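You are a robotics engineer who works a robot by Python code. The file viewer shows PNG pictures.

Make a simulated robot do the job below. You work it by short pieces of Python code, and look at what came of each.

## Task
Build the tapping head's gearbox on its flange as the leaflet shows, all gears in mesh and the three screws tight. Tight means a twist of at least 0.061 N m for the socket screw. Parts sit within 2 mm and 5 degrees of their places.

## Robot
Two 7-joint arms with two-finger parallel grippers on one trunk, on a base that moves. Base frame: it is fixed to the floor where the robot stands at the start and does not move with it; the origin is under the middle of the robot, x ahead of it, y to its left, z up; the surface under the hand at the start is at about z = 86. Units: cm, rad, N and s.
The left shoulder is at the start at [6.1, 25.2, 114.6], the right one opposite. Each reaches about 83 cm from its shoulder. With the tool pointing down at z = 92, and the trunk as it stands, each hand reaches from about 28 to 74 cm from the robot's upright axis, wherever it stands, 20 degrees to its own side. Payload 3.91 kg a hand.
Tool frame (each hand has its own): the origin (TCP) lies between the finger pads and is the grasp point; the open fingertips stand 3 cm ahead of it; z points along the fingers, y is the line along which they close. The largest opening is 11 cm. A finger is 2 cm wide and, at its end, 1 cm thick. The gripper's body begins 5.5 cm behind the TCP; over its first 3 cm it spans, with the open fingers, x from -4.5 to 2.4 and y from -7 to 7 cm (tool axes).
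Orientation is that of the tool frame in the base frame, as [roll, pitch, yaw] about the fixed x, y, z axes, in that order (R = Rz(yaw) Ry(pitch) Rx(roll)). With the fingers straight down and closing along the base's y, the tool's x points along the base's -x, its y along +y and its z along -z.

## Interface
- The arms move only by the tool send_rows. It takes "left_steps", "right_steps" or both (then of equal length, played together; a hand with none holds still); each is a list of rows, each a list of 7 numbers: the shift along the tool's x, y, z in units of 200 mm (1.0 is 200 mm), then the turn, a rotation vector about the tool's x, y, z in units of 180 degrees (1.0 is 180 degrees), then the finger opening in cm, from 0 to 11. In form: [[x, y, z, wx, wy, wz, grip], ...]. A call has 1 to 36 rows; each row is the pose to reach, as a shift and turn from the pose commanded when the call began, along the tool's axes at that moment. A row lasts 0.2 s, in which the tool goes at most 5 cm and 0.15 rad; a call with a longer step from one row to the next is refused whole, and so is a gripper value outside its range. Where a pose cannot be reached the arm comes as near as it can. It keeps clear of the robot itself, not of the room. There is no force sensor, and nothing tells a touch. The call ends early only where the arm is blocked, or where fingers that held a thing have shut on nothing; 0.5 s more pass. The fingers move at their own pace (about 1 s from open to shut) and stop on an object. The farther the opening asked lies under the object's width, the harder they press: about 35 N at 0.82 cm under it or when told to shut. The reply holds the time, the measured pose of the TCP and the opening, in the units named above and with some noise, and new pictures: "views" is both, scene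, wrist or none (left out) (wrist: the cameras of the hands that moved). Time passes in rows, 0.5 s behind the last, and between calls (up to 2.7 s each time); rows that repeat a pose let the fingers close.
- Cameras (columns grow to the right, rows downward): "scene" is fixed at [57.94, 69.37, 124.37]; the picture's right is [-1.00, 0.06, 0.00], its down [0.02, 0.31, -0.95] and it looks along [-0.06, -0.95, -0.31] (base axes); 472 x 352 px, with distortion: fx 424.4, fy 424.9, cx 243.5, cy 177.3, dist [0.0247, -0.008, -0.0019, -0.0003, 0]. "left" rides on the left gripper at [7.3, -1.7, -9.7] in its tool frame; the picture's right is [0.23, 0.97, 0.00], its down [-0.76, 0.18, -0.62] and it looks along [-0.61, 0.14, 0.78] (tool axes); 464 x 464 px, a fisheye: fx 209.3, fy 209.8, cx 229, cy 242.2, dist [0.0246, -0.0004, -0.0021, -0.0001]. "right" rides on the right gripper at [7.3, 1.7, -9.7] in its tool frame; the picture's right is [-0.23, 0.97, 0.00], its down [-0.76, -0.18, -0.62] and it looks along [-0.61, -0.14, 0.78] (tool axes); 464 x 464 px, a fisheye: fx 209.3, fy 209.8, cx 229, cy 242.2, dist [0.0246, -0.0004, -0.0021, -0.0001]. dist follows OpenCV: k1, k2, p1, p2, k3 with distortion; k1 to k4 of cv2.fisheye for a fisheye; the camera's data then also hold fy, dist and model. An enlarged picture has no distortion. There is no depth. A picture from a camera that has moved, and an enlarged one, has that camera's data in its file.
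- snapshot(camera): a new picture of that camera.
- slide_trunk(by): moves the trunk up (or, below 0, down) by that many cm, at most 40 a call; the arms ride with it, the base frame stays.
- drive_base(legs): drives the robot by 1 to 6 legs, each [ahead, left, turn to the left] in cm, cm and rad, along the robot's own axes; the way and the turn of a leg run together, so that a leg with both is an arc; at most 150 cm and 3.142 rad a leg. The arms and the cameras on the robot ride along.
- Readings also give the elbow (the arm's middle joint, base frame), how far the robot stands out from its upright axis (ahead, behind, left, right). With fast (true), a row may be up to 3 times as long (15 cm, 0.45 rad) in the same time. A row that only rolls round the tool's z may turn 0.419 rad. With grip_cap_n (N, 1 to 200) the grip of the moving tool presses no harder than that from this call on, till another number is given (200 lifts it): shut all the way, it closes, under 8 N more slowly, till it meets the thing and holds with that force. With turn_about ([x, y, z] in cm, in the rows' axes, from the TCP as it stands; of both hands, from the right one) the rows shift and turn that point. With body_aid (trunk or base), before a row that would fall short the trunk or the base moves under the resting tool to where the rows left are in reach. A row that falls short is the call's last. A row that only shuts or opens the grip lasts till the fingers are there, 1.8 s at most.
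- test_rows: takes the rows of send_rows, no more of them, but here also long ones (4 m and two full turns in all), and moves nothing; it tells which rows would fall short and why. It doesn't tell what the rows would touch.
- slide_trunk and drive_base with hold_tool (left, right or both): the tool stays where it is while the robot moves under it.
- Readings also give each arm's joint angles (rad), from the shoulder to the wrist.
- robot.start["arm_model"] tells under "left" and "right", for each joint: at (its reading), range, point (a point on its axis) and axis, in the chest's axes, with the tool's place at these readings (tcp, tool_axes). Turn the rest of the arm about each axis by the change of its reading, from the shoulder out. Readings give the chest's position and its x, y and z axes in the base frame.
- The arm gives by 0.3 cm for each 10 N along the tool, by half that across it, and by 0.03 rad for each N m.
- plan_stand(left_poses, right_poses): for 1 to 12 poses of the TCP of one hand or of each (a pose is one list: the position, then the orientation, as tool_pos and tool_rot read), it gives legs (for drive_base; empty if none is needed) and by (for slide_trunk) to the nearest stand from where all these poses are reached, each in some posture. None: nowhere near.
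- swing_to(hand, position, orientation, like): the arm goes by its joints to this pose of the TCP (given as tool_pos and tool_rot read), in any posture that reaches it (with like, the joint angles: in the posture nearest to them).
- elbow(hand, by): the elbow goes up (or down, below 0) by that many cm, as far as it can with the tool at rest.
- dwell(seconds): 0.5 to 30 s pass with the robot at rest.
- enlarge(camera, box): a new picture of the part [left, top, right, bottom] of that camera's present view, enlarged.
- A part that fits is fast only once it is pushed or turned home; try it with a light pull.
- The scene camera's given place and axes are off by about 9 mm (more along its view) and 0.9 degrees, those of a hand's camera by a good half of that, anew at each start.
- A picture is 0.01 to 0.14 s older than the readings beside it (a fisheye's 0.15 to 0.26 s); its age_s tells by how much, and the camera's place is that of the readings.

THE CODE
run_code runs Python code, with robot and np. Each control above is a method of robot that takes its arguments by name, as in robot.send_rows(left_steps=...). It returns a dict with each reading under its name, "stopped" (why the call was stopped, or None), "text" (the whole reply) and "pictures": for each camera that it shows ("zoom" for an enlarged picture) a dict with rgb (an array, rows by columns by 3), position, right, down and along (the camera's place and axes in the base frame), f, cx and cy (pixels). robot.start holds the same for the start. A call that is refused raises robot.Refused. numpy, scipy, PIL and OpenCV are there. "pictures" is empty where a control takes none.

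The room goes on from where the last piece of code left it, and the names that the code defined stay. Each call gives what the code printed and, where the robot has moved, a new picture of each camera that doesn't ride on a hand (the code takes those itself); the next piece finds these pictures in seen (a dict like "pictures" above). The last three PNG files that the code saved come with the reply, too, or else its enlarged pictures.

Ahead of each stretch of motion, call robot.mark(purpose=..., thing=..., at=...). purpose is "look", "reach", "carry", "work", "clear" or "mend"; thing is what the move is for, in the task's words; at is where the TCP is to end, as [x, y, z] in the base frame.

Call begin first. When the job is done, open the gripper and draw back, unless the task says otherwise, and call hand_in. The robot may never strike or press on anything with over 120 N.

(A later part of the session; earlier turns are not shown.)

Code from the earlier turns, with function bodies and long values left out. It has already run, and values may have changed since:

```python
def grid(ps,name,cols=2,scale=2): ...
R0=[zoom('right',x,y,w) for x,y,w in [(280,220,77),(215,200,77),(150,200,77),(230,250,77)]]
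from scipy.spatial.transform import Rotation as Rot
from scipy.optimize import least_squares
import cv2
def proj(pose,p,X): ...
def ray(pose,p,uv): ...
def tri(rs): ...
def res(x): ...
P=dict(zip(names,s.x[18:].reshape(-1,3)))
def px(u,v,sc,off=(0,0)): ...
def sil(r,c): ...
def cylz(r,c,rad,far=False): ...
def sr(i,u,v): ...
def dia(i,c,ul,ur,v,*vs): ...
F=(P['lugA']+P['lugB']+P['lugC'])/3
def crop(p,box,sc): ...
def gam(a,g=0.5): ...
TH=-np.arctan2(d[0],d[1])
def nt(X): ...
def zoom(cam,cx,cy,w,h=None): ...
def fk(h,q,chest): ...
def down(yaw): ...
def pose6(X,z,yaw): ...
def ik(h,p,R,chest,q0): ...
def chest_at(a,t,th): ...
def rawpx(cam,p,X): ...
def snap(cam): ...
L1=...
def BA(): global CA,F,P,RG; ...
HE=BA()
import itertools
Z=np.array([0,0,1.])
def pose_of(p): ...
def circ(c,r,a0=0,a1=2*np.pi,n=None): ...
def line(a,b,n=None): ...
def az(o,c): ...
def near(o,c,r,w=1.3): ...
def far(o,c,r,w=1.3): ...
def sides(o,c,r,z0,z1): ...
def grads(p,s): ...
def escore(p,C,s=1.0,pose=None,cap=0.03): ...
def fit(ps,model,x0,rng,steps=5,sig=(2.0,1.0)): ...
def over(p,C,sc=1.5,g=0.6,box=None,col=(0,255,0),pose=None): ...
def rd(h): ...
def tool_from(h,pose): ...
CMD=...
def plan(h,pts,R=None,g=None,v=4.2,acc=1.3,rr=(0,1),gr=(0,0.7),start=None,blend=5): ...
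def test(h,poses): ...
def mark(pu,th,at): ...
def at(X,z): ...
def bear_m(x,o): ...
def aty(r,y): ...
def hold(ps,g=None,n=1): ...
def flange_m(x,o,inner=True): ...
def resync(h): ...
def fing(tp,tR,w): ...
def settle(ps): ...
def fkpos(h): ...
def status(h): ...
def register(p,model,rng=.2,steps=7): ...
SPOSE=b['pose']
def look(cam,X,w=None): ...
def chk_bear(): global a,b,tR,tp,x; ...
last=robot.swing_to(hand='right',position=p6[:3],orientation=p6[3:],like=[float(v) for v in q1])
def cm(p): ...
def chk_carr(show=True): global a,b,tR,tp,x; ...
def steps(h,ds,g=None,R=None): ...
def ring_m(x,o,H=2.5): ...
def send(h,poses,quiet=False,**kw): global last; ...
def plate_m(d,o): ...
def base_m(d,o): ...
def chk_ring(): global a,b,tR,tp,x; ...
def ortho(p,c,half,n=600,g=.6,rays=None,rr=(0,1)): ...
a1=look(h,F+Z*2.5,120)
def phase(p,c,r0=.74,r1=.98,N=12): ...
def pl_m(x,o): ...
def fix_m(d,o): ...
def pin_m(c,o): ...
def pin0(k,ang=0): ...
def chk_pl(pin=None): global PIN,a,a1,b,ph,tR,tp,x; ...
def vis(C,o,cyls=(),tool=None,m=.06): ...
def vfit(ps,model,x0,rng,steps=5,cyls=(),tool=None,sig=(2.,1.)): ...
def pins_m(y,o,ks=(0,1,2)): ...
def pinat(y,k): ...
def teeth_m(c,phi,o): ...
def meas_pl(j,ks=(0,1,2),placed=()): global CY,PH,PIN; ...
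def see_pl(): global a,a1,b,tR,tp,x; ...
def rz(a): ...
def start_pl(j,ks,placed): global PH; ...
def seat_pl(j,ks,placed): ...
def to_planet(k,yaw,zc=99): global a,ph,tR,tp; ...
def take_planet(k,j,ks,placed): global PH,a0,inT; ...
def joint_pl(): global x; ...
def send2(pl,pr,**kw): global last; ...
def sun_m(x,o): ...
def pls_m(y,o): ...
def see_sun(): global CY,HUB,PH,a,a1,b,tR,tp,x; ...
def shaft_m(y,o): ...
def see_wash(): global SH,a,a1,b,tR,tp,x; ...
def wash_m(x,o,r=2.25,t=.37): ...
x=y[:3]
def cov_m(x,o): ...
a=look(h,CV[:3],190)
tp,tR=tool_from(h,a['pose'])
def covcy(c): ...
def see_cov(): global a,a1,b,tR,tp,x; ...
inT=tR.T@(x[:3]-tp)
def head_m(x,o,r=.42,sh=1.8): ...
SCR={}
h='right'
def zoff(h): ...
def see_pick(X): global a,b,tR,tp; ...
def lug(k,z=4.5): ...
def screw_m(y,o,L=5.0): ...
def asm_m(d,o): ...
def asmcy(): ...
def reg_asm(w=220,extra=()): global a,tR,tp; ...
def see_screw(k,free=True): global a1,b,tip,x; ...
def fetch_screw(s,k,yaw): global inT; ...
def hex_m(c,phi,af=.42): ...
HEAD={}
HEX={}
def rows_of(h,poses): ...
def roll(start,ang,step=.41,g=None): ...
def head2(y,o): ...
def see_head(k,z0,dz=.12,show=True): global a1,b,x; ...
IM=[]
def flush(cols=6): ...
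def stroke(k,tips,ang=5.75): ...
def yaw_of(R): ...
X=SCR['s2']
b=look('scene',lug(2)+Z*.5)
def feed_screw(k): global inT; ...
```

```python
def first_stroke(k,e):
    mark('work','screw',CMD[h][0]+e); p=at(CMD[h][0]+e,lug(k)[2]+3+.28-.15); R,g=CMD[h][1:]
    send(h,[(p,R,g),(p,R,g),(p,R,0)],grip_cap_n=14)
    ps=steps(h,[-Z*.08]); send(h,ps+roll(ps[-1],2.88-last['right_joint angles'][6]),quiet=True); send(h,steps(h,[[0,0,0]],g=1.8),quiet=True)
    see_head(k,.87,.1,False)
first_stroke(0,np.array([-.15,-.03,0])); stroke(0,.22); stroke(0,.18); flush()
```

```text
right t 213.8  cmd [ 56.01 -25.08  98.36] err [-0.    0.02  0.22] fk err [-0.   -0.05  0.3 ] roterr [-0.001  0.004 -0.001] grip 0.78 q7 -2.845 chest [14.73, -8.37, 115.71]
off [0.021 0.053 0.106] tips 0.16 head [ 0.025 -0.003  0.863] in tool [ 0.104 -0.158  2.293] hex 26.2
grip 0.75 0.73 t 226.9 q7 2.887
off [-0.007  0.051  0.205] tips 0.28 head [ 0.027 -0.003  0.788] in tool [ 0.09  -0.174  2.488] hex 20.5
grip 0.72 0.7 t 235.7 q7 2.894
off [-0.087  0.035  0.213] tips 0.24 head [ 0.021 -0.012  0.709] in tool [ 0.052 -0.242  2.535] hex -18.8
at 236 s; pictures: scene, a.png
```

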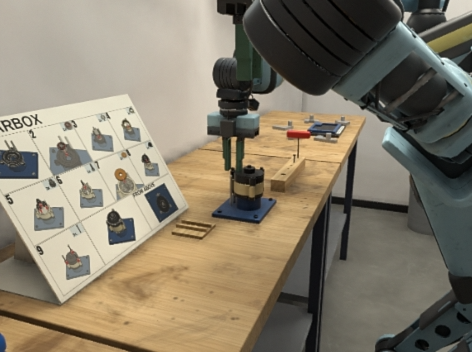

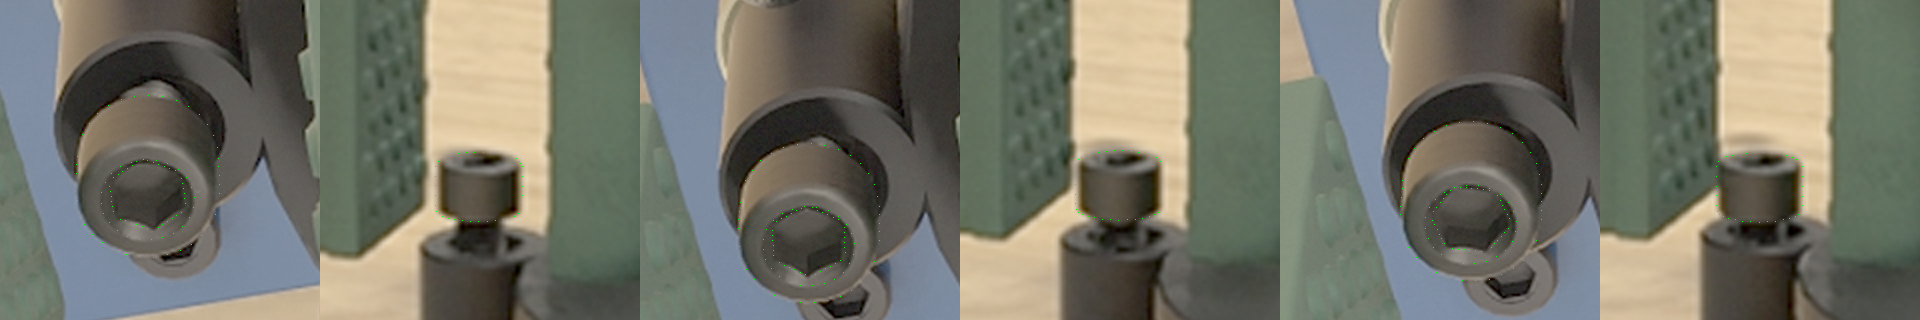

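```python
def stroke(k,tips,ang=5.75):
    back=last['right_joint angles'][6]+2.86
    ps=roll(CMD[h],-back); p,R,g=ps[-1]; p=at(p+.6*(lug(k)+[.02,.02,0]-tp),lug(k)[2]+3+tips-.17)
    send(h,ps+[(p,R,g),(p,R,0)],quiet=True,grip_cap_n=14); w0=last['right_grip_width']
    send(h,roll(CMD[h],ang),quiet=True); w1=last['right_grip_width']
    send(h,steps(h,[[0,0,0]],g=1.7),quiet=True); print('grip',w0,w1,'t',last['time'],'q7',last['right_joint angles'][6])
    see_head(k,(HEAD[k]-lug(k))[2]-.08*ang/6.283,.08,False)
stroke(0,.16); stroke(0,.15)
gap=(HEAD[0]-lug(0))[2]-.5; ang=float(np.clip((gap-.035)/.08*6.283,0,5.75)); print(gap,ang)
if ang>.8: stroke(0,.15,ang)
yw=(yaw_of(CMD[h][1])+np.pi)%(2*np.pi)-np.pi; print(np.degrees(yw),last['right_joint angles'][6]); flush()
assert last['right_joint angles'][6]<.7
X=SCR['s3']; mark('reach','screw',at(X,93.9))
send(h,settle(plan(h,[at(CMD[h][0],101.5),at(X,101),at(X,95.5)],down(TH+np.clip(yw+1.3,-.6,.2)),2.1,rr=(.08,.9),gr=(.3,.6),blend=2.5,v=3.6,acc=1.0)))
b=look('scene',lug(0)+Z*.5); print('screw A height',fit([b],lambda y,o:head2(lug(0)+[y[0],.0,y[1]],o),[.02,.54],.06,7))
b=look('scene',X+Z*4,100); see_pick(X); grid([b,over(a,np.vstack([head_m(X,a['pose'][0]),fing(tp,tR,2.1)]),.75,.6)],'b.png',2,1)
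```

```text
grip 0.76 0.72 t 244.1 q7 2.887
off [-0.017  0.112  0.185] tips 0.17 head [0.041 0.009 0.652] in tool [ 0.112 -0.075  2.523] hex 33.3
grip 0.75 0.73 t 252.8 q7 2.887
off [-0.025  0.107  0.191] tips 0.17 head [0.044 0.014 0.572] in tool [ 0.033 -0.046  2.599] hex 26.8
0.07218729683847869 2.92059732545202
grip 0.75 0.75 t 259.8 q7 0.066
off [0.066 0.048 0.185] tips 0.17 head [ 0.01  -0.085  0.366] in tool [-0.111 -0.023  2.8  ] hex -11.7
-107.16601306705766 0.066
right t 263.6  cmd [ 36.73 -53.35  95.5 ] err [-0.09  0.14  0.23] fk err [-0.17  0.16  0.3 ] roterr [ 0.002 -0.001  0.005] grip 2.05 q7 -1.674 chest [14.62, -8.2, 115.68]
screw A height [0.009 0.501]
off [-0.113  0.103  0.16 ] 3d [ 0.056 -0.132 -0.258]
at 264 s; pictures: scene, a.png, b.png
```

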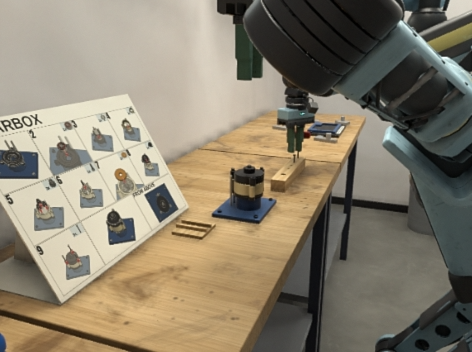

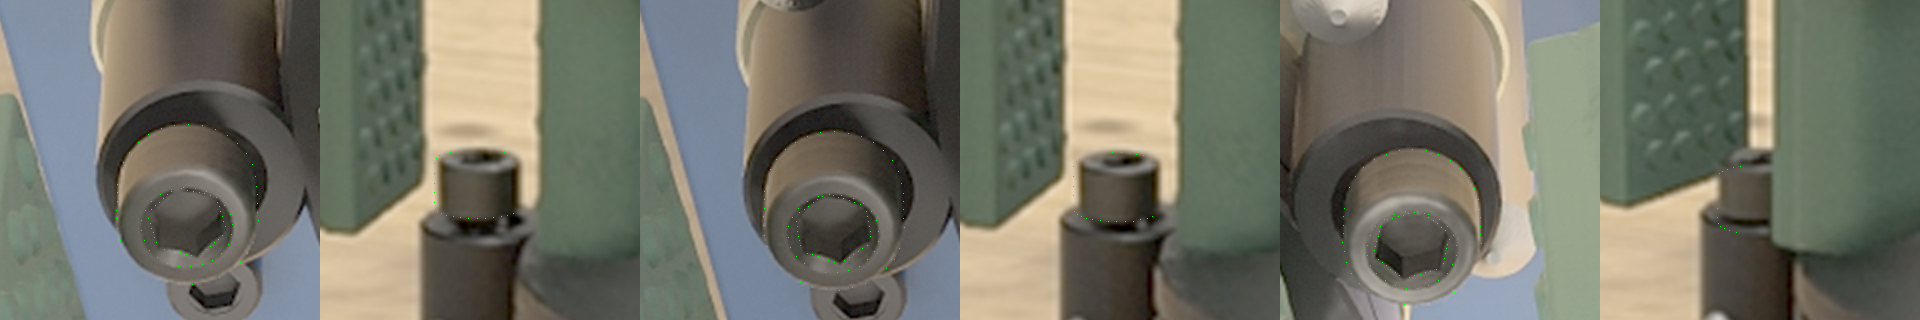

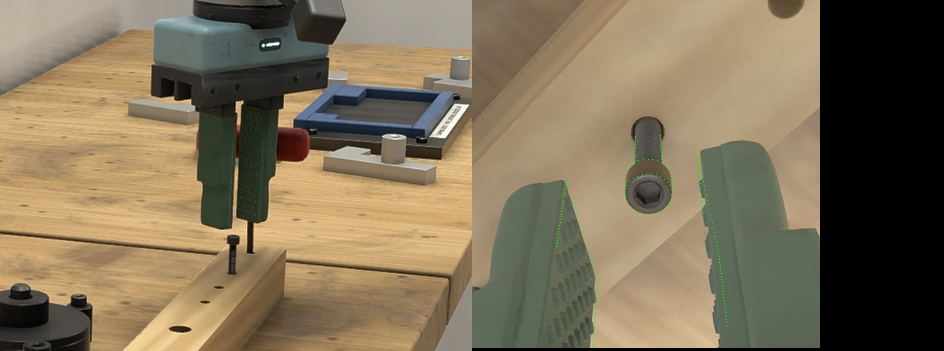

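```python
fetch_screw('s3',1,np.radians(72))
```

```text
off [-0.114  0.104  0.16 ] 3d [ 0.056 -0.132 -0.258]
right t 266.0  cmd [ 36.84 -53.45  93.63] err [0.04 0.09 0.02] fk err [-0.05  0.22  0.18] roterr [ 0.002 -0.001  0.005] grip 0.79 q7 -1.677 chest [14.62, -8.19, 115.68]
in tool [ 0.104 -0.062  2.   ]
right t 271.1  cmd [ 51.98 -19.64 103.2 ] err [-0.34  0.03  0.04] fk err [-0.3  -0.03  0.08] roterr [0.002 0.002 0.001] grip 0.78 q7 -2.85 chest [14.75, -8.3, 115.5]
off [-0.177 -0.175 -0.094] head [-0.227 -0.282  5.994] tilt [-0.013 -0.02 ] tip [-0.115 -0.352  0.496] in tool [ 0.171 -0.003  1.881]
at 271 s; pictures: scene, a.png
```

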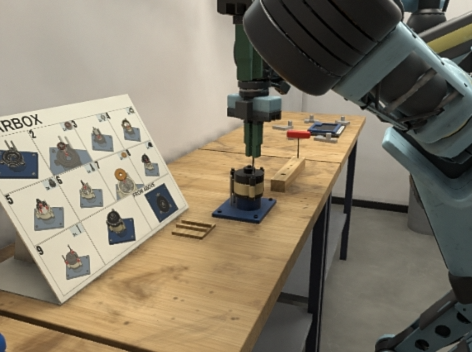

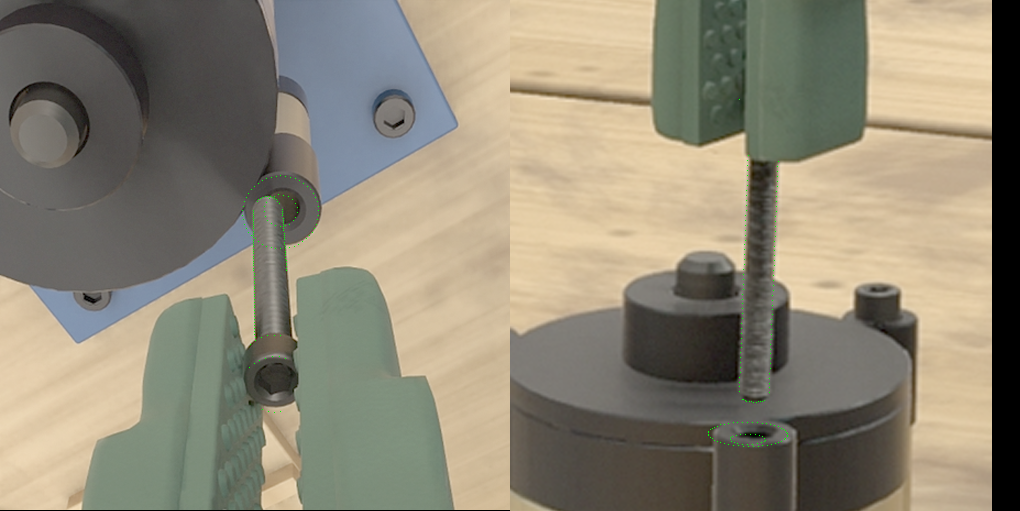

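```python
k=1
y,_=vfit([a1,b],lambda y,o:np.vstack([circ(lug(k)+at(y,0),.64),sides(o,lug(k)+at(y,0),.655,-1.7,-.1)]),[-.03,-.02],.08,7,[(x,.3,-5.6,0),(F,3.3,0,4.45)]); print('lug',y); dl=at(y,0)
inT=tR.T@(x[:3]-tp); c0=CMD[h][0]-at(tip-lug(k)-dl,0)*.85
send(h,settle(plan(h,[c0-Z*.1,c0-Z*.3],acc=.2,v=.3,blend=.1))); see_screw(k)
c0=CMD[h][0]-at(tip-lug(k)-dl,0)*.8
send(h,settle(plan(h,[c0-Z*.05,c0-Z*((tip-lug(k))[2]+.6)],acc=.15,v=.3,blend=.1))); see_screw(k)
assert (tip-lug(k))[2]<-.3 and np.abs(x[3:]).max()<.06
dz=tp[2]-3-lug(k)[2]-.3; c0=CMD[h][0]-at(x[:3]-lug(k)-dl*.5,0)*.8
send(h,settle(plan(h,[c0-Z*dz*.3,c0-Z*dz],acc=.25,v=.45,blend=.1)))
mark('clear','screw',CMD[h][0]); send(h,steps(h,[[0,0,0]],g=1.7),quiet=True)
see_head(k,.94,.15)
```

```text
lug [-0.073 -0.011]
right t 272.2  cmd [ 52.02 -19.35 102.9 ] err [-0.1   0.03  0.19] fk err [-0.15  0.1   0.2 ] roterr [0.002 0.002 0.001] grip 0.78 q7 -2.85 chest [14.75, -8.3, 115.5]
off [ 0.023 -0.1    0.003] head [-0.078  0.018  5.866] tilt [-0.004 -0.03 ] tip [ 0.09  -0.006  0.369] in tool [0.276 0.02  1.807]
right t 273.9  cmd [ 51.89 -19.35 101.93] err [-0.18  0.07  0.23] fk err [-0.21  0.13  0.26] roterr [0.002 0.002 0.001] grip 0.78 q7 -2.843 chest [14.74, -8.3, 115.5]
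off [-0.024 -0.057  0.118] head [-0.233  0.08   5.073] tilt [-0.015 -0.025] tip [-0.094 -0.001 -0.425] in tool [0.241 0.023 1.747]
right t 276.4  cmd [ 52.05 -19.42  98.41] err [-0.05  0.07  0.28] fk err [-0.14  0.21  0.29] roterr [ 0.002  0.002 -0.001] grip 0.78 q7 -2.847 chest [14.72, -8.31, 115.5]
off [ 0.011 -0.018  0.194] tips 0.38 head [ 0.057 -0.032  0.928] in tool [ 0.239 -0.111  2.447] hex -14.9
at 277 s; pictures: scene, a.png
```

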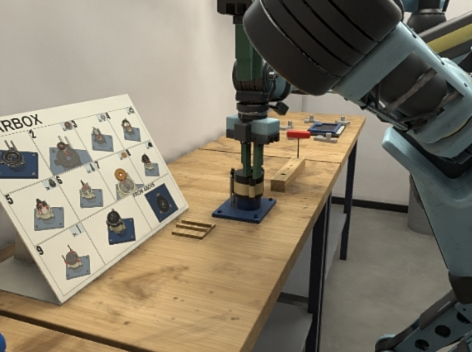

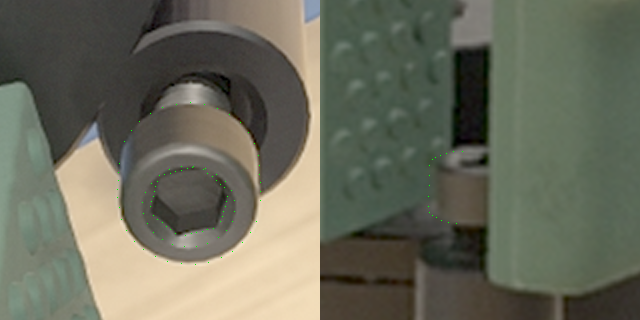

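```python
e=at(lug(1)-tp,0)*.85; print(e)
first_stroke(1,e); stroke(1,.22); stroke(1,.18); flush()
```

```text
[-0.115 -0.186  0.   ]
right t 278.8  cmd [ 51.93 -19.6   98.36] err [-0.07  0.18  0.33] fk err [-0.12  0.15  0.23] roterr [ 0.     0.002 -0.001] grip 0.72 q7 -2.847 chest [14.75, -8.32, 115.5]
off [ 0.013 -0.088  0.067] tips 0.12 head [ 0.041 -0.074  0.864] in tool [ 0.032 -0.015  2.253] hex 15.6
grip 0.72 0.71 t 291.5 q7 2.885
off [-0.067 -0.083  0.105] tips 0.16 head [ 0.029 -0.063  0.798] in tool [ 0.069 -0.095  2.357] hex -13.4
grip 0.78 0.69 t 299.9 q7 2.901
off [-0.119  0.149  0.137] tips 0.15 head [ 0.042 -0.067  0.718] in tool [ 0.298 -0.153  2.428] hex -21.4
at 300 s; pictures: scene, a.png
```

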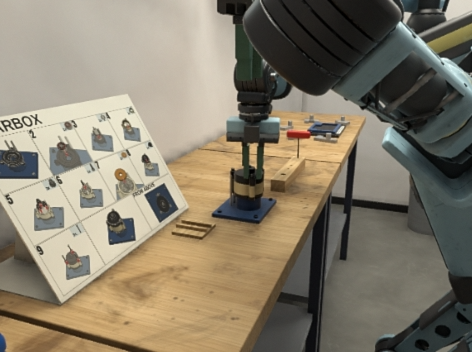

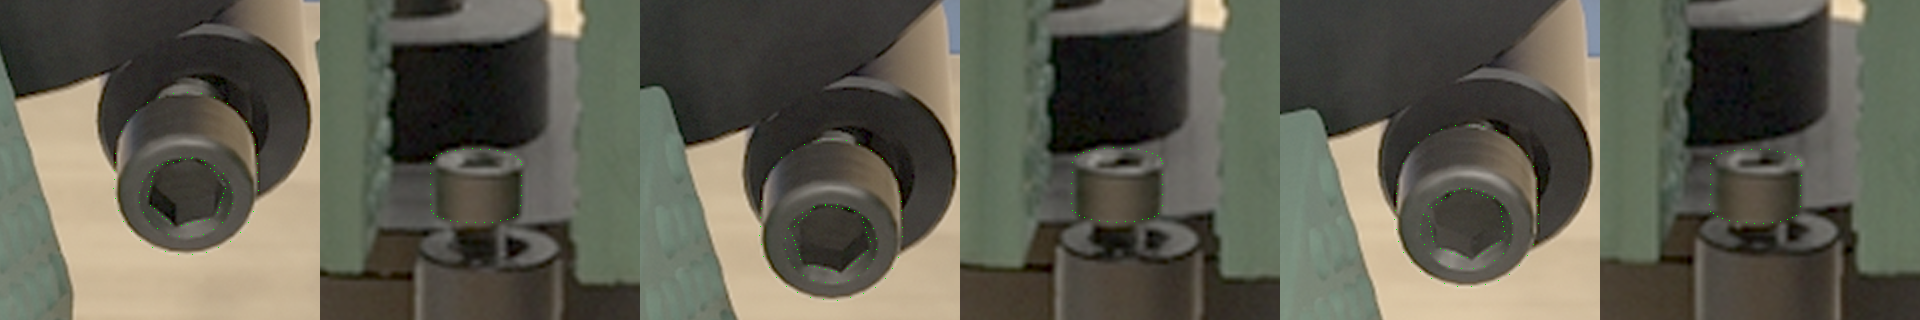

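```python
stroke(1,.16); stroke(1,.15)
gap=(HEAD[1]-lug(1))[2]-.5; ang=float(np.clip((gap-.035)/.08*6.283,0,3.3)); print(gap,ang)
if ang>.8: stroke(1,.15,ang)
yw=(yaw_of(CMD[h][1])+np.pi)%(2*np.pi)-np.pi; print(np.degrees(yw),last['right_joint angles'][6]); flush()
def redmask(p):
    im=p['rgb'].astype(float); m=((im[...,0]>2.0*im[...,1])&(im[...,0]>2.0*im[...,2])&(im[...,1]<1.35*im[...,2]+6)&(im[...,0]>45)).astype(np.uint8)
    n,lb,st,_=cv2.connectedComponentsWithStats(m); return lb==1+np.argmax(st[1:,4])
DIRS=np.c_[np.cos(np.linspace(0,2*np.pi,48,endpoint=False)),np.sin(np.linspace(0,2*np.pi,48,endpoint=False))]
SPH=np.random.default_rng(0).normal(size=(400,3)); SPH/=np.linalg.norm(SPH,axis=1)[:,None]
def box_pts(y):
    V=np.array(list(itertools.product((1,-1),repeat=3)))*(y[4:7]-y[7]); return (V[:,None]+y[7]*SPH[None]).reshape(-1,3)@rz(TH+y[3]).T+y[:3]
kb=look('scene',at(P['keyhole'],96)); kp=[kb,R0[2],L1[3]]
sup=[]
for p in kp:
    v,u=np.nonzero(redmask(p)); q=np.c_[u,v]; i=(q@DIRS.T).argmax(0); sup.append(((q@DIRS.T).max(0)+.3,(q[i].min(1)>1)))
s=least_squares(lambda y:np.concatenate([((proj(pose_of(p),p,box_pts(y))@DIRS.T).max(0)-s_)[ok] for p,(s_,ok) in zip(kp,sup)]),[*at(P['keyhole'],96.7),.3,3.7,.9,.9,.4]); KY=s.x; print(KY,np.degrees(KY[3]),np.abs(s.fun).mean(),P['keyhole'])
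```

```text
grip 0.75 0.74 t 308.3 q7 2.88
off [-0.058  0.011  0.141] tips 0.13 head [ 0.043 -0.03   0.618] in tool [0.013 0.005 2.513] hex 5.6
grip 0.7 0.69 t 316.9 q7 2.889
off [-0.144 -0.084  0.197] tips 0.18 head [ 0.036 -0.037  0.536] in tool [-0.054 -0.084  2.641] hex -20.2
0.03644481283097889 0.1134719877130043
103.0649298153943 2.889
[ 34.829 -58.32   96.945  -0.013   3.691   0.561   0.919   0.67 ] -0.736309101617447 2.8728007549041843 [ 34.617 -58.431  89.144]
at 317 s; pictures: scene, a.png
```

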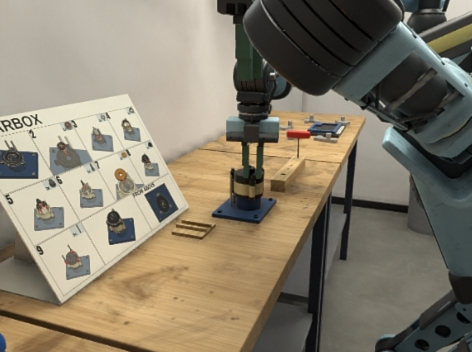

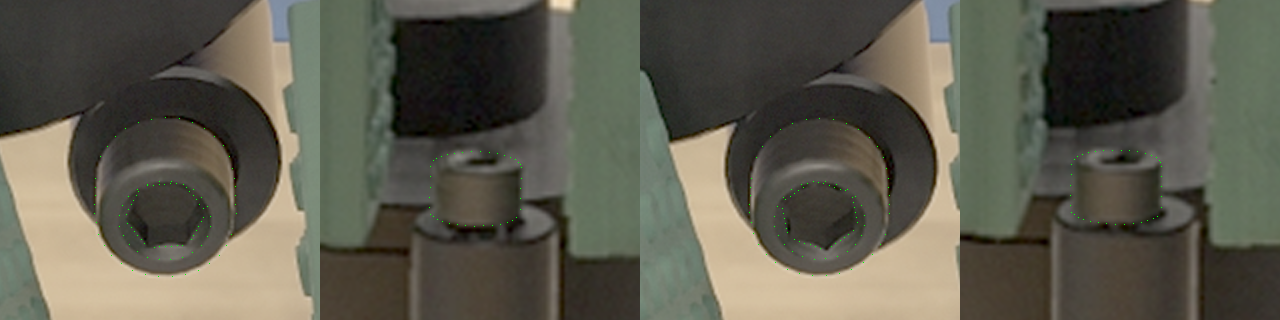

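```python
def redmask(p):
    im=p['rgb'].astype(float); m=((im[...,0]-im[...,1])>2.6*np.abs(im[...,1]-im[...,2])+22).astype(np.uint8); m=cv2.morphologyEx(m,cv2.MORPH_OPEN,np.ones((3,3)))
    n,lb,st,_=cv2.connectedComponentsWithStats(m); return lb==1+np.argmax(st[1:,4])
def keyR(y): return Rot.from_rotvec([y[8],y[9],0]).as_matrix()@rz(TH+y[3])
def box_pts(y):
    V=np.array(list(itertools.product((1,-1),repeat=3)))*(y[4:7]-y[7]); return (V[:,None]+y[7]*SPH[None]).reshape(-1,3)@keyR(y).T+y[:3]
def fit_key(kp,y0):
    sup=[]
    for p in kp:
        v,u=np.nonzero(redmask(p)); q=np.c_[u,v]; i=(q@DIRS.T).argmax(0); sup.append(((q@DIRS.T).max(0)+.3,(q[i].min(1)>3)))
    def r(y):
        ax=keyR(y)[:,2]; hp=y[:3]+ax*(89.14-y[2])/ax[2]
        return np.concatenate([((proj(pose_of(p),p,box_pts(y))@DIRS.T).max(0)-s_)[ok] for p,(s_,ok) in zip(kp,sup)]+[(hp-P['keyhole'])[:2]/.02])
    s=least_squares(r,y0,loss='soft_l1'); print(s.x,np.degrees(s.x[3]),np.abs(s.fun).mean()); return s.x
KY=fit_key(kp,[*at(P['keyhole'],96.9),.0,3.7,.8,.9,.4,0,0])
def outline(p,y):
    X=box_pts(y); uv=proj(pose_of(p),p,X); hl=cv2.convexHull(uv.astype(np.float32),returnPoints=False).ravel(); return np.vstack([line(X[i],X[j],6) for i,j in zip(hl,np.roll(hl,1))])
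grid([over(kb,outline(kb,KY),2,.8,(130,100,340,330)),over(R0[2],outline(R0[2],KY),2,.8,(10,160,220,390)),over(L1[3],outline(L1[3],KY),2,.8,(0,200,210,430))],'a.png',3,1)
```

```text
[ 34.86  -58.229  96.824  -0.003   3.681   0.823   1.043   0.56   -0.025   0.035] -0.1848852086960556 0.3242868053530941
at 317 s; pictures: a.png
```

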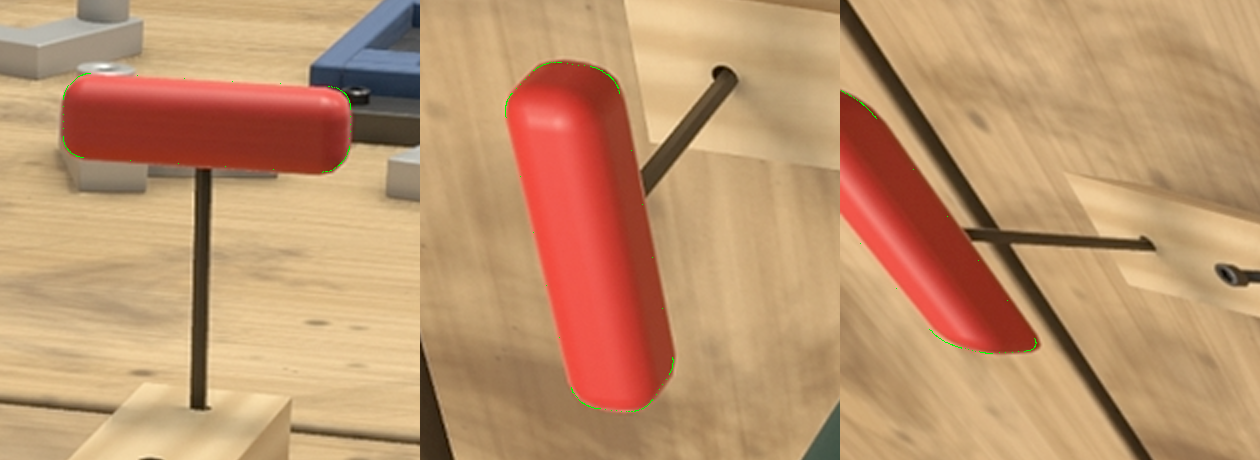

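```python
def plan2(h,pts,Rend,turns_hint,g=None,rr=(0,.92),**kw):
    p0,Ra,g0=CMD[h]; D=Ra.T@Rend; ang=np.arctan2(D[1,0],D[0,0]); ang+=2*np.pi*np.round((turns_hint-ang)/(2*np.pi))
    tilt=Rot.from_matrix(Rend@(Ra@rz(ang)).T).as_rotvec(); v=kw.pop('v',3.6)
    while True:
        ps=plan(h,pts,None,g,v=v,**kw)
        if abs(ang)/(len(ps)*(rr[1]-rr[0]))<.146 or v<.3: break
        v*=.97
    n=len(ps); out=[]
    for i,(p,_,gg) in enumerate(ps):
        u=np.clip(((i+1)/n-rr[0])/(rr[1]-rr[0]),0,1); out.append((p,Rot.from_rotvec(tilt*u).as_matrix()@Ra@rz(ang*u),gg))
    return out
RK=keyR(KY)@down(0); gk=KY[:3]+RK[:,2]*.7; hov=gk-RK[:,2]*5.8
mark('reach','hex key',gk)
ps=settle(plan2(h,[at(CMD[h][0],104),at(hov,105.5),hov],RK,-4.5,3.4,rr=(0,.98),gr=(.2,.6),blend=3,acc=.8)); print(len(ps))
send(h,ps)
a=look(h,KY[:3],200); b=look('scene',KY[:3]+Z*1.5)
def reg_handle(p,y,fixz=True):
    o,R=pose_of(p); v,u=np.nonzero(redmask(p)); q=np.c_[u,v]; s_=(q@DIRS.T).max(0)+.3; X=box_pts(y); z0=CMD[h][0][2]+zoff(h)+(rd(h)[1]@HE[h][0])[2]
    s=least_squares(lambda d:np.r_[(proj((o+d,R),p,X)@DIRS.T).max(0)-s_,(o[2]+d[2]-z0)/.02],[0,0,0],loss='cauchy'); p['pose']=(o+s.x,R); return s.x,np.abs(s.fun).mean()
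print(reg_handle(a,KY)); tp,tR=tool_from(h,a['pose']); print('off',tp-CMD[h][0],'handle in tool',tR.T@(KY[:3]-tp))
bb=look('scene',F+Z*4.5)
for k in range(3): print(k,fit([bb],lambda y,o:head2(lug(k)+[y[0],[0,-.05,.04][k],y[1]],o),[.03,.53],.05,7))
grid([over(a,np.vstack([outline(a,KY),fing(tp,tR,3.4)]),1.1,.8),over(b,fing(tp,tR,3.4),2.2,.7,(120,60,352,292)),over(bb,None,2.2,.55,(110,100,342,332))],'a.png',3,1)
```

```text
34
right t 323.8  cmd [ 35.04 -58.1  101.92] err [-0.2   0.27  0.19] fk err [-0.2   0.33  0.2 ] roterr [0.    0.004 0.002] grip 3.39 q7 -2.37 chest [14.66, -8.33, 115.55]
(array([-0.136,  0.062,  0.057]), np.float64(0.5445682268903363))
off [-0.127  0.389  0.369] handle in tool [-0.3   -0.305  5.473]
0 [0.016 0.529]
1 [0.006 0.556]
2 [0.023 0.536]
at 324 s; pictures: scene, a.png
```

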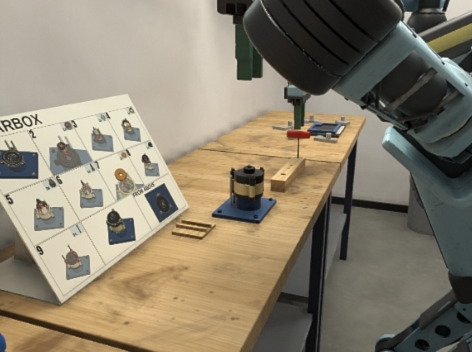

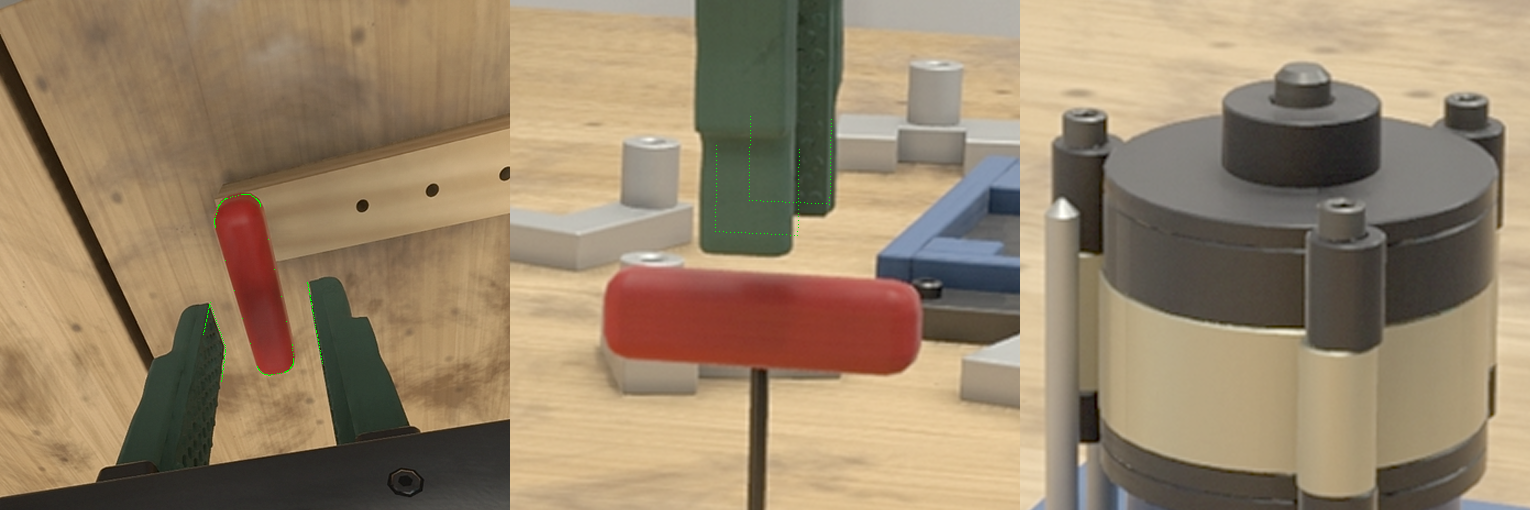

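```python
offk=np.array([-.04,.30,.12]); gp=gk-offk
ps=settle(plan(h,[gp],g=2.7,acc=.8)); send(h,ps+hold(ps,.7),grip_cap_n=14)
assert 1.4<last['right_grip_width']<1.85
KEYHOME=(gp.copy(),RK.copy())
def handle_in_tool(p,y0):
    v,u=np.nonzero(redmask(p)); q=np.c_[u,v]; s_=(q@DIRS.T).max(0)+.3
    f=lambda y:(proj(HE[h],p,box_pts(np.r_[y[:3],y[3]-TH,KY[4:8],0,0]))@DIRS.T).max(0)-s_
    s=least_squares(f,y0,loss='cauchy'); return s.x,np.median(np.abs(s.fun))
a0=look(h,KY[:3],260); HT,r_=handle_in_tool(a0,[0,0,-.7,0]); print('handle in tool',HT,r_)
k=2; R2=down(TH+np.radians(62)); tg=lug(k)+Z*(.54+1.2+10.1)-[0,.1,.15]
mark('carry','hex key',tg-Z*1.4)
up=gp-RK[:,2]*6
ps=settle(plan(h,[up,at(up,109),at(tg,109),tg],R2,v=3.2,acc=.6,blend=3,rr=(.2,.93)))
send(h,ps)
T_=reg_asm(); c=tp+tR@[0,0,10.0]; b=look('scene',c+Z*3); a1=look(h,c,77); a1['pose']=a['pose']; print('off',tp-CMD[h][0])
def key_m(y,o,r=.215):
    c=np.array(y[:3]); return np.vstack([sides(o,c,r,.1,3)]+[near(o,c,r-.03,1.2)]*2)
grid([over(a1,np.vstack([key_m(c,a1['pose'][0]),head2(lug(k)+[.02,.04,.54],a1['pose'][0])]),3,.5,(122,122,342,342)),over(b,key_m(c,SPOSE[0]),1.9,.6,(100,0,380,351))],'a.png',2,1)
```

```text
right t 326.0  cmd [ 34.87 -58.55  96.  ] err [-0.09  0.18  0.1 ] fk err [-0.09  0.14  0.14] roterr [0.004 0.002 0.006] grip 1.73 q7 -2.398 chest [14.67, -8.32, 115.55]
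handle in tool [-0.073 -0.055 -0.327 -0.01 ] 0.656958596316457
right t 330.7  cmd [ 49.24 -26.15 106.92] err [-0.01  0.16  0.24] fk err [-0.06  0.19  0.35] roterr [-0.001  0.003 -0.002] grip 1.72 q7 -2.721 chest [14.69, -8.33, 115.49]
off [ 0.107  0.199 -0.   ]
at 331 s; pictures: scene, a.png
```

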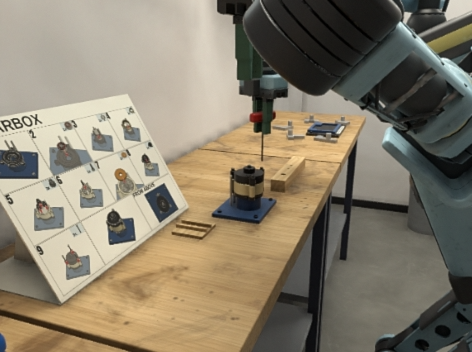

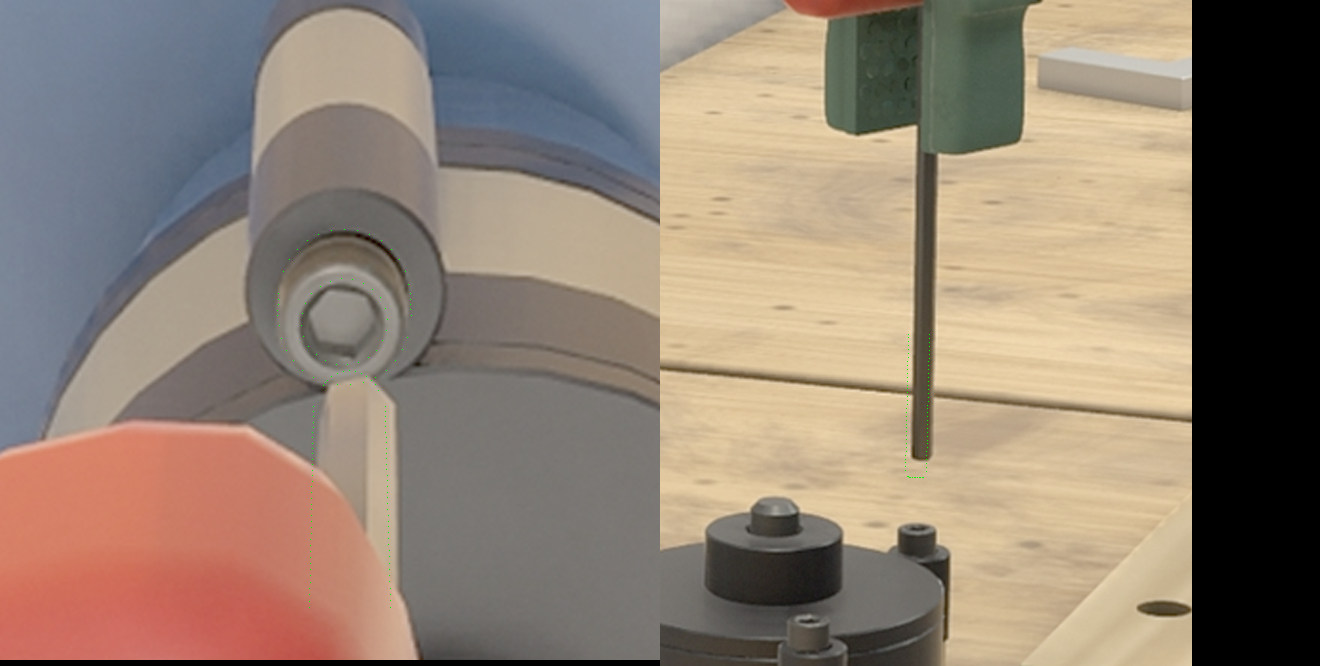

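```python
def key_m(y,o,phi0=None,af=.39,top=2.5):
    c=np.array(y[:3]); ax=-tR[:,2] if KAX is None else tR@KAX
    if o[1]>50:
        C=sides(o,c,.21,.08,top); C[:,:2]+=(C[:,2:3]-c[2])*ax[:2]; return np.vstack([C]+[near(o,c,.19,1.2)]*2)
    phi=y[3]; r=af/2/np.cos(np.pi/6); V=[c+r*np.array([np.cos(TH+phi+j*np.pi/3),np.sin(TH+phi+j*np.pi/3),0]) for j in range(7)]
    f=[np.cos(TH+phi0+(j+.5)*np.pi/3-az(o,tp))>.05 for j in range(6)]; C=[]
    for j in range(6):
        if f[j]: C.append(line(V[j]*.9+V[j+1]*.1,V[j]*.1+V[j+1]*.9,8))
        if f[j] or f[j-1]: C.append(line(V[j]+ax*.05,V[j]+ax*min(top,1.0),12))
    return np.vstack(C)
KAX=None
c=tri([ray(a1['pose'],a1,np.array([122,122])+px(356,414,3)),ray(SPOSE,b,np.array([100,0])+px(921-660,457,1.9))]); print(c-lug(2))
best=[]
for p0 in np.radians([0,10,20,30,40,50]):
    y=fit([a1,b],lambda y,o:key_m(y,o,p0),[*c,p0],[.03,.03,.03,.06],3,(1.2,.8)); best.append((escore(a1,key_m(y,a1['pose'][0],p0),.8)/len(key_m(y,a1['pose'][0],p0)),y)); print(np.degrees(p0).round(),best[-1][0],y[:3]-lug(2),np.degrees(y[3]))
KT=max(best,key=lambda q:q[0])[1]; yw=yaw_of(tR); print('tip in tool',tR.T@(KT[:3]-tp),'key hex - yaw',np.degrees(KT[3]-yw))
def fit_head(k,ps,cy=()):
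    x,m0=vfit(ps,head2,lug(k)+[.02,.0,.54],[.07,.07,.04],5,[(F,3.35,0,4.45),(F,1.4,4.5,5.7)]+list(cy),None,(1.2,.8))
    q,m1=vfit(ps[:1],lambda y,o:hex_m(x+[y[2],y[3],-.06],y[0],y[1]),[0,.425,0,0],[np.pi/6,.02,.02,.02],7,cy,None,(1.,.7)); return x,q,m0,m1
x,q,m0,m1=fit_head(2,[a1,b]); print('head',x-lug(2),np.degrees(q[0]),q[1:])
grid([over(a1,np.vstack([key_m(KT,a1['pose'][0],KT[3]),m0(a1),m1(a1)]),5,.7,(187,185,287,285)),over(b,np.vstack([key_m(KT,SPOSE[0]),m0(b)]),5,.6,(187,205,287,305)),ortho(a1,x-Z*.06,.6,500,.8,rays=q[0]+np.arange(6)*np.pi/3,rr=(.3,.45))],'a.png',3,1)
```

```text
[-0.018  0.109  2.082]
0.0 0.8062674518391039 [-0.024  0.132  2.068] -13.920788408918686
10.0 0.6549584680596193 [-0.025  0.105  2.061] 10.119459330793669
20.0 0.833346238501278 [-0.022  0.101  2.065] 33.26374670685821
30.0 0.8334817928414537 [-0.022  0.101  2.065] 33.23686041631908
40.0 0.8337925754318009 [-0.022  0.101  2.066] 33.203627795771794
50.0 0.8566298706630395 [-0.021  0.106  2.067] 34.55858970475208
tip in tool [0.071 0.066 9.623] key hex - yaw -27.371401169022235
head [0.033 0.042 0.538] 4.292559162314916 [ 0.436 -0.009  0.023]
at 331 s; pictures: a.png
```

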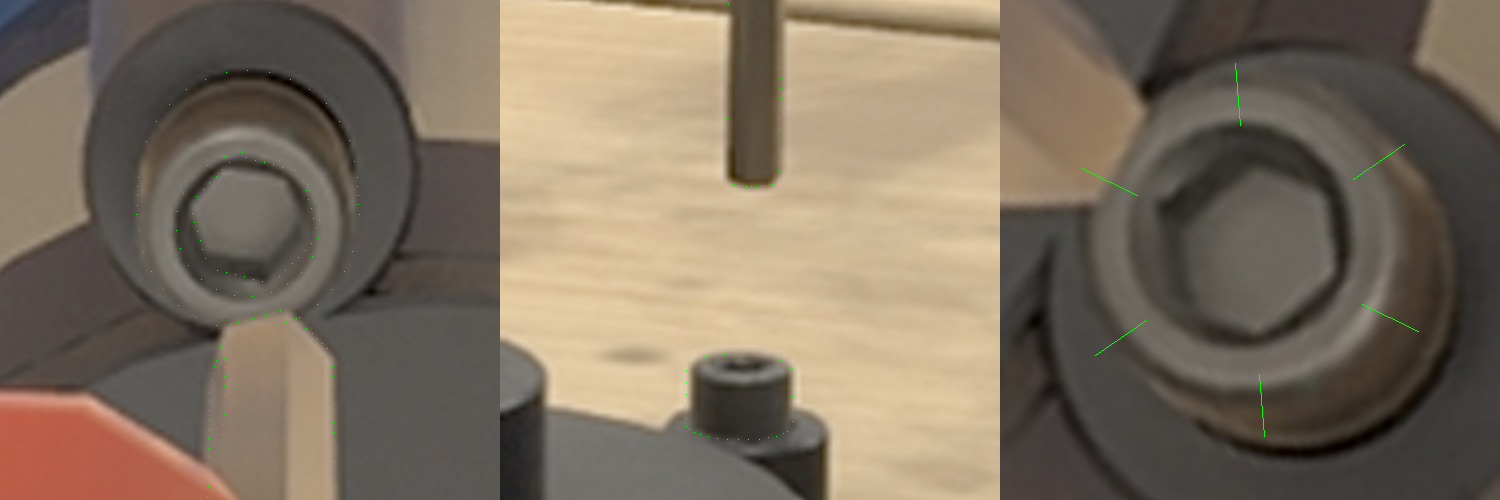

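```python
KIN=np.array([.071,.066,9.62]); KH=np.radians(-29); HEAD[2]=x; HEX[2]=np.radians(4.5)
def see_key(k,show=True,inside=False):
    global a1,b,KT
    reg_asm(extra=[]); c=tp+tR@KIN; b=look('scene',c+Z*3); a1=look(h,c,77); a1['pose']=a['pose']; p0=yaw_of(tR)+KH
    KT=fit([a1,b],lambda y,o:key_m([*y,p0],o,p0),c,[.07,.07,.12],5,(1.5,.8))
    print('off',tp-CMD[h][0],'tip-head',KT-HEAD[k],'by tool',c-HEAD[k],'yaw',np.degrees(yaw_of(tR)).round(1),'grip',last['right_grip_width'],'q7',last['right_joint angles'][6])
    u,v=proj(SPOSE,b,HEAD[k]+Z*.3)
    IM.extend([over(a1,np.vstack([key_m([*KT,p0],a1['pose'][0],p0)]),3.6,.65,(187,180,277,270)),over(b,key_m([*KT,p0],SPOSE[0]),3.6,.6,(u-45,v-45,u+45,v+45))])
    if show: flush()
def key_to(k,yaw,hgt):
    R=down(TH+yaw); Rr=Rot.from_matrix(tR@CMD[h][1].T).as_matrix()@R
    return HEAD[k]+Z*hgt-Rr@KIN-(tp-CMD[h][0]),R
p,R=key_to(2,HEX[2]-KH,.15); mark('work','screw',p-Z*.45)
ps=settle(plan(h,[p],R,acc=.3,v=.45,rr=(0,.9))); send(h,ps); see_key(2)
```

```text
right t 332.2  cmd [ 49.28 -26.26 105.54] err [-0.07  0.14  0.32] fk err [-0.24  0.15  0.31] roterr [ 0.003  0.002 -0.   ] grip 1.72 q7 -2.227 chest [14.69, -8.33, 115.49]
off [0.021 0.076 0.097] tip-head [-0.167 -0.117  0.187] by tool [-0.097 -0.112  0.247] yaw 33.6 grip 1.72 q7 -2.227
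at 332 s; pictures: scene, a.png
```

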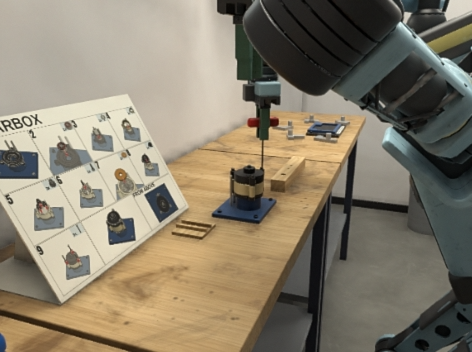

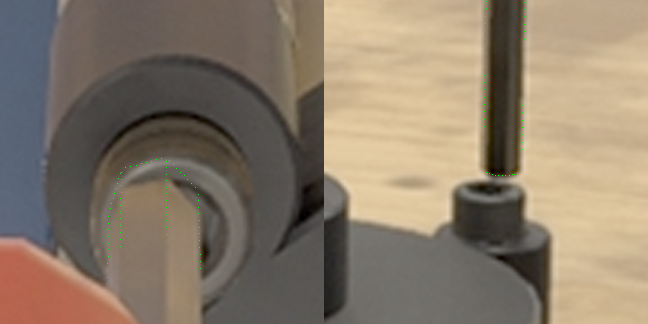

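```python
def see_key(k,show=True):
    global a1,b,KT,tp,tR,KS
    reg_asm(); c=tp+tR@KIN; b=look('scene',c+Z*3); a1=look(h,c,77); a1['pose']=a['pose']; p0=yaw_of(tR)+KH; H=HEAD[k]
    def hm(y,o): 
        q=H+at(y,0); return np.vstack([circ(q,.27,n=36),sides(o,q,.41,-.45,-.03),sides(o,q,.41,-.45,-.03),near(o,q-Z*.47,.405,1.4),near(o,q-Z*.47,.405,1.4),far(o,q-Z*.03,.405,1.5)])
    d,m0=vfit([a1],hm,[0,0],.06,7,[(c,.27,-.03,9)],None,(1.2,.8)); o,R=a['pose']; o=o-at(d,0); u=(o-H)/(o-H)[2]; c=c-at(d,0)
    inside=c[2]<H[2]-.05
    y=fit([b],lambda y,o_:key_m(c+[y[0],0,y[1]],o_) if not inside else sides(o_,at(c,H[2])+[y[0],0,0],.21,.2,2.5),[0,0],[.1,.12 if not inside else 1e-4],7,(1.2,.8)); KS=c+[y[0],0,y[1]]
    if inside: KS[2]=c[2]; y[1]=0
    a1['pose']=(o+u*y[1],R); tp,tR=tool_from(h,a1['pose']); KT=tp+tR@KIN
    print('off',tp-CMD[h][0],'tip-head',KT-H,'scene x',round(KS[0]-H[0],3),'yaw',np.degrees(yaw_of(tR)).round(1),'grip',last['right_grip_width'],'q7',last['right_joint angles'][6])
    u_,v=proj(SPOSE,b,H+Z*.3)
    IM.extend([over(a1,np.vstack([key_m([*KT,p0],o,p0),hm([0,0],o)]),3.6,.65,(187,180,277,270)),over(b,key_m(KS,SPOSE[0]),3.6,.6,(u_-45,v-45,u_+45,v+45))])
    if show: flush()
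    return np.array([(KT[0]+2*KS[0])/3-H[0],KT[1]-H[1],KT[2]-H[2]])
e=see_key(2,False)
d=-e*[.8,.8,1]+Z*.09; send(h,steps(h,[d*.6,d,d,d]),quiet=True); e=see_key(2)
```

```text
off [0.019 0.103 0.046] tip-head [-0.099 -0.085  0.196] scene x -0.164 yaw 33.6 grip 1.72 q7 -2.227
off [-0.009  0.026 -0.067] tip-head [-0.013 -0.103 -0.023] scene x -0.062 yaw 33.6 grip 1.72 q7 -2.231
at 333 s; pictures: scene, a.png
```

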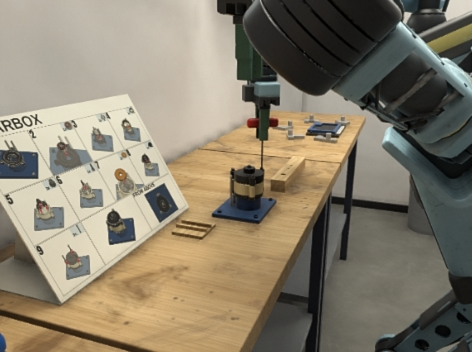

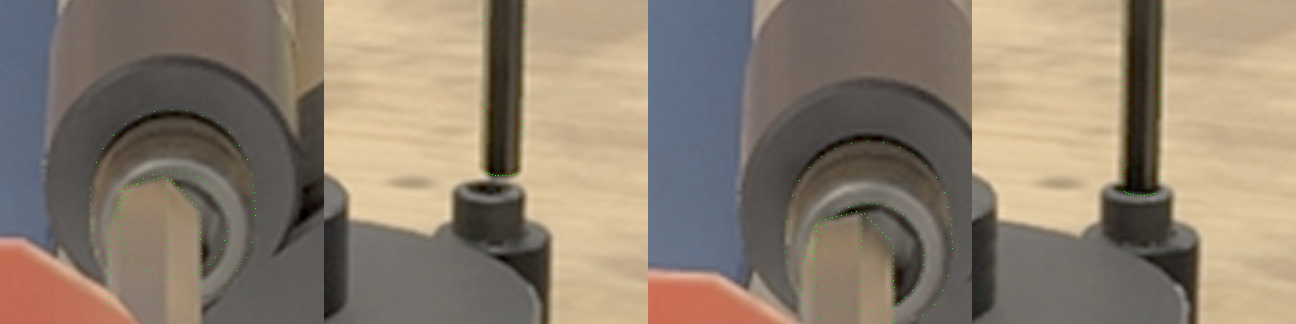

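```python
send(h,steps(h,[[.02,.06,0],[.03,.11,-.03],[.03,.12,-.08],[.03,.12,-.14],[.03,.12,-.15]]),quiet=True); e=see_key(2)
```

```text
off [-0.082  0.057  0.135] tip-head [-0.049  0.037  0.028] scene x -0.036 yaw 33.6 grip 1.72 q7 -2.227
at 334 s; pictures: scene, a.png
```

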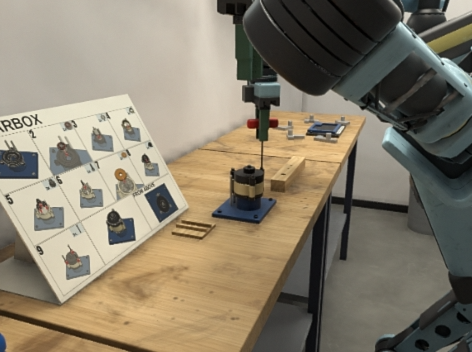

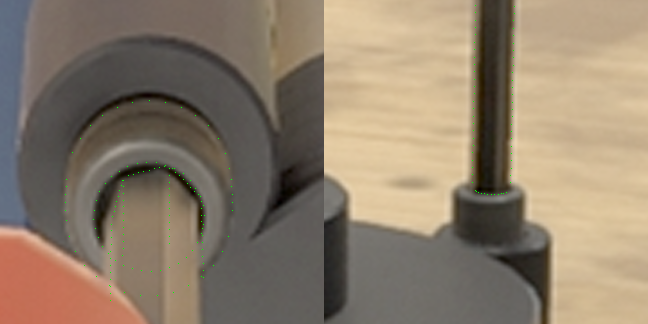

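```python
def handle_z():
    p=look('scene',CMD[h][0]-Z*1.5); v,u=np.nonzero(redmask(p)); q=np.c_[u,v]; Rm=rd(h)[1]
    V=box_pts(np.r_[0,0,-.7,-TH,KY[4:8],0,0])@Rm.T+at(tp,CMD[h][0][2]); im=p['rgb'].astype(float); m=(im[...,0]-im[...,1])>2.6*np.abs(im[...,1]-im[...,2])+22
    rows=m.sum(1); vb=np.nonzero(rows>3)[0].max(); vb=vb-2+np.clip(rows[vb-1:vb+2]/max(rows[vb-3],1),0,1).sum()
    return CMD[h][0][2]-(vb-proj(SPOSE,p,V)[:,1].max())/26.3
print(fkpos(h),handle_z())
send(h,steps(h,[[.015,-.01,-.08],[.03,-.02,-.17],[.03,-.02,-.24],[.03,-.02,-.25]]),quiet=True); e=see_key(2)
print(fkpos(h),handle_z(),CMD[h][0])
```

```text
[ 49.175 -26.028 105.601] 105.69384343393972
off [-0.088  0.116  0.379] tip-head [-0.033  0.078  0.023] scene x -0.021 yaw 33.6 grip 1.72 q7 -2.229
[ 49.201 -25.909 105.561] 105.69175855104515 [ 49.457 -26.087 105.032]
at 335 s; pictures: scene, a.png
```

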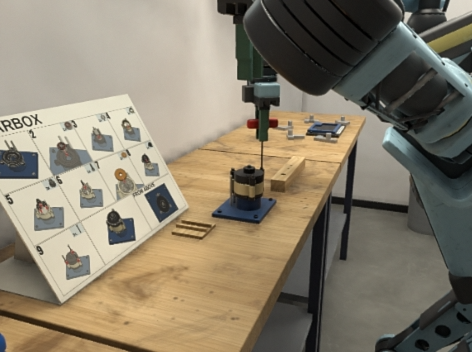

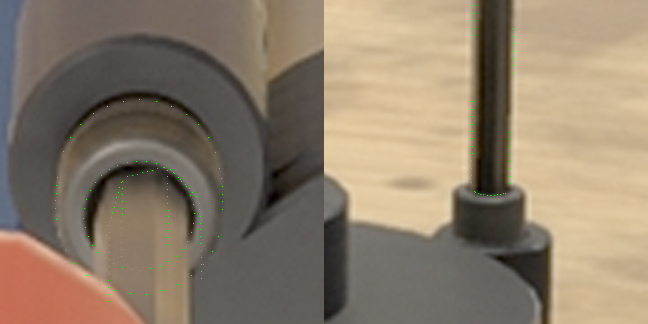

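```python
def turn(ang,step=.1):
    send(h,roll(CMD[h],ang,step),quiet=True); Rm=rd(h)[1]
    print('turned',round(ang,2),'t',last['time'],'lag',Rot.from_matrix(Rm@CMD[h][1].T).as_rotvec(),'fk',fkpos(h),'grip',last['right_grip_width'])
send(h,steps(h,[[0,-.04,0]]),quiet=True)
turn(.3,.06); e=see_key(2); print(handle_z())
```

```text
turned 0.3 t 337.3 lag [0.006 0.005 0.005] fk [ 49.319 -26.093 105.398] grip 1.72
off [-0.054  0.083  0.392] tip-head [-0.006  0.09   0.037] scene x 0.001 yaw 16.6 grip 1.72 q7 -1.941
105.49321751707912
at 337 s; pictures: scene, a.png
```

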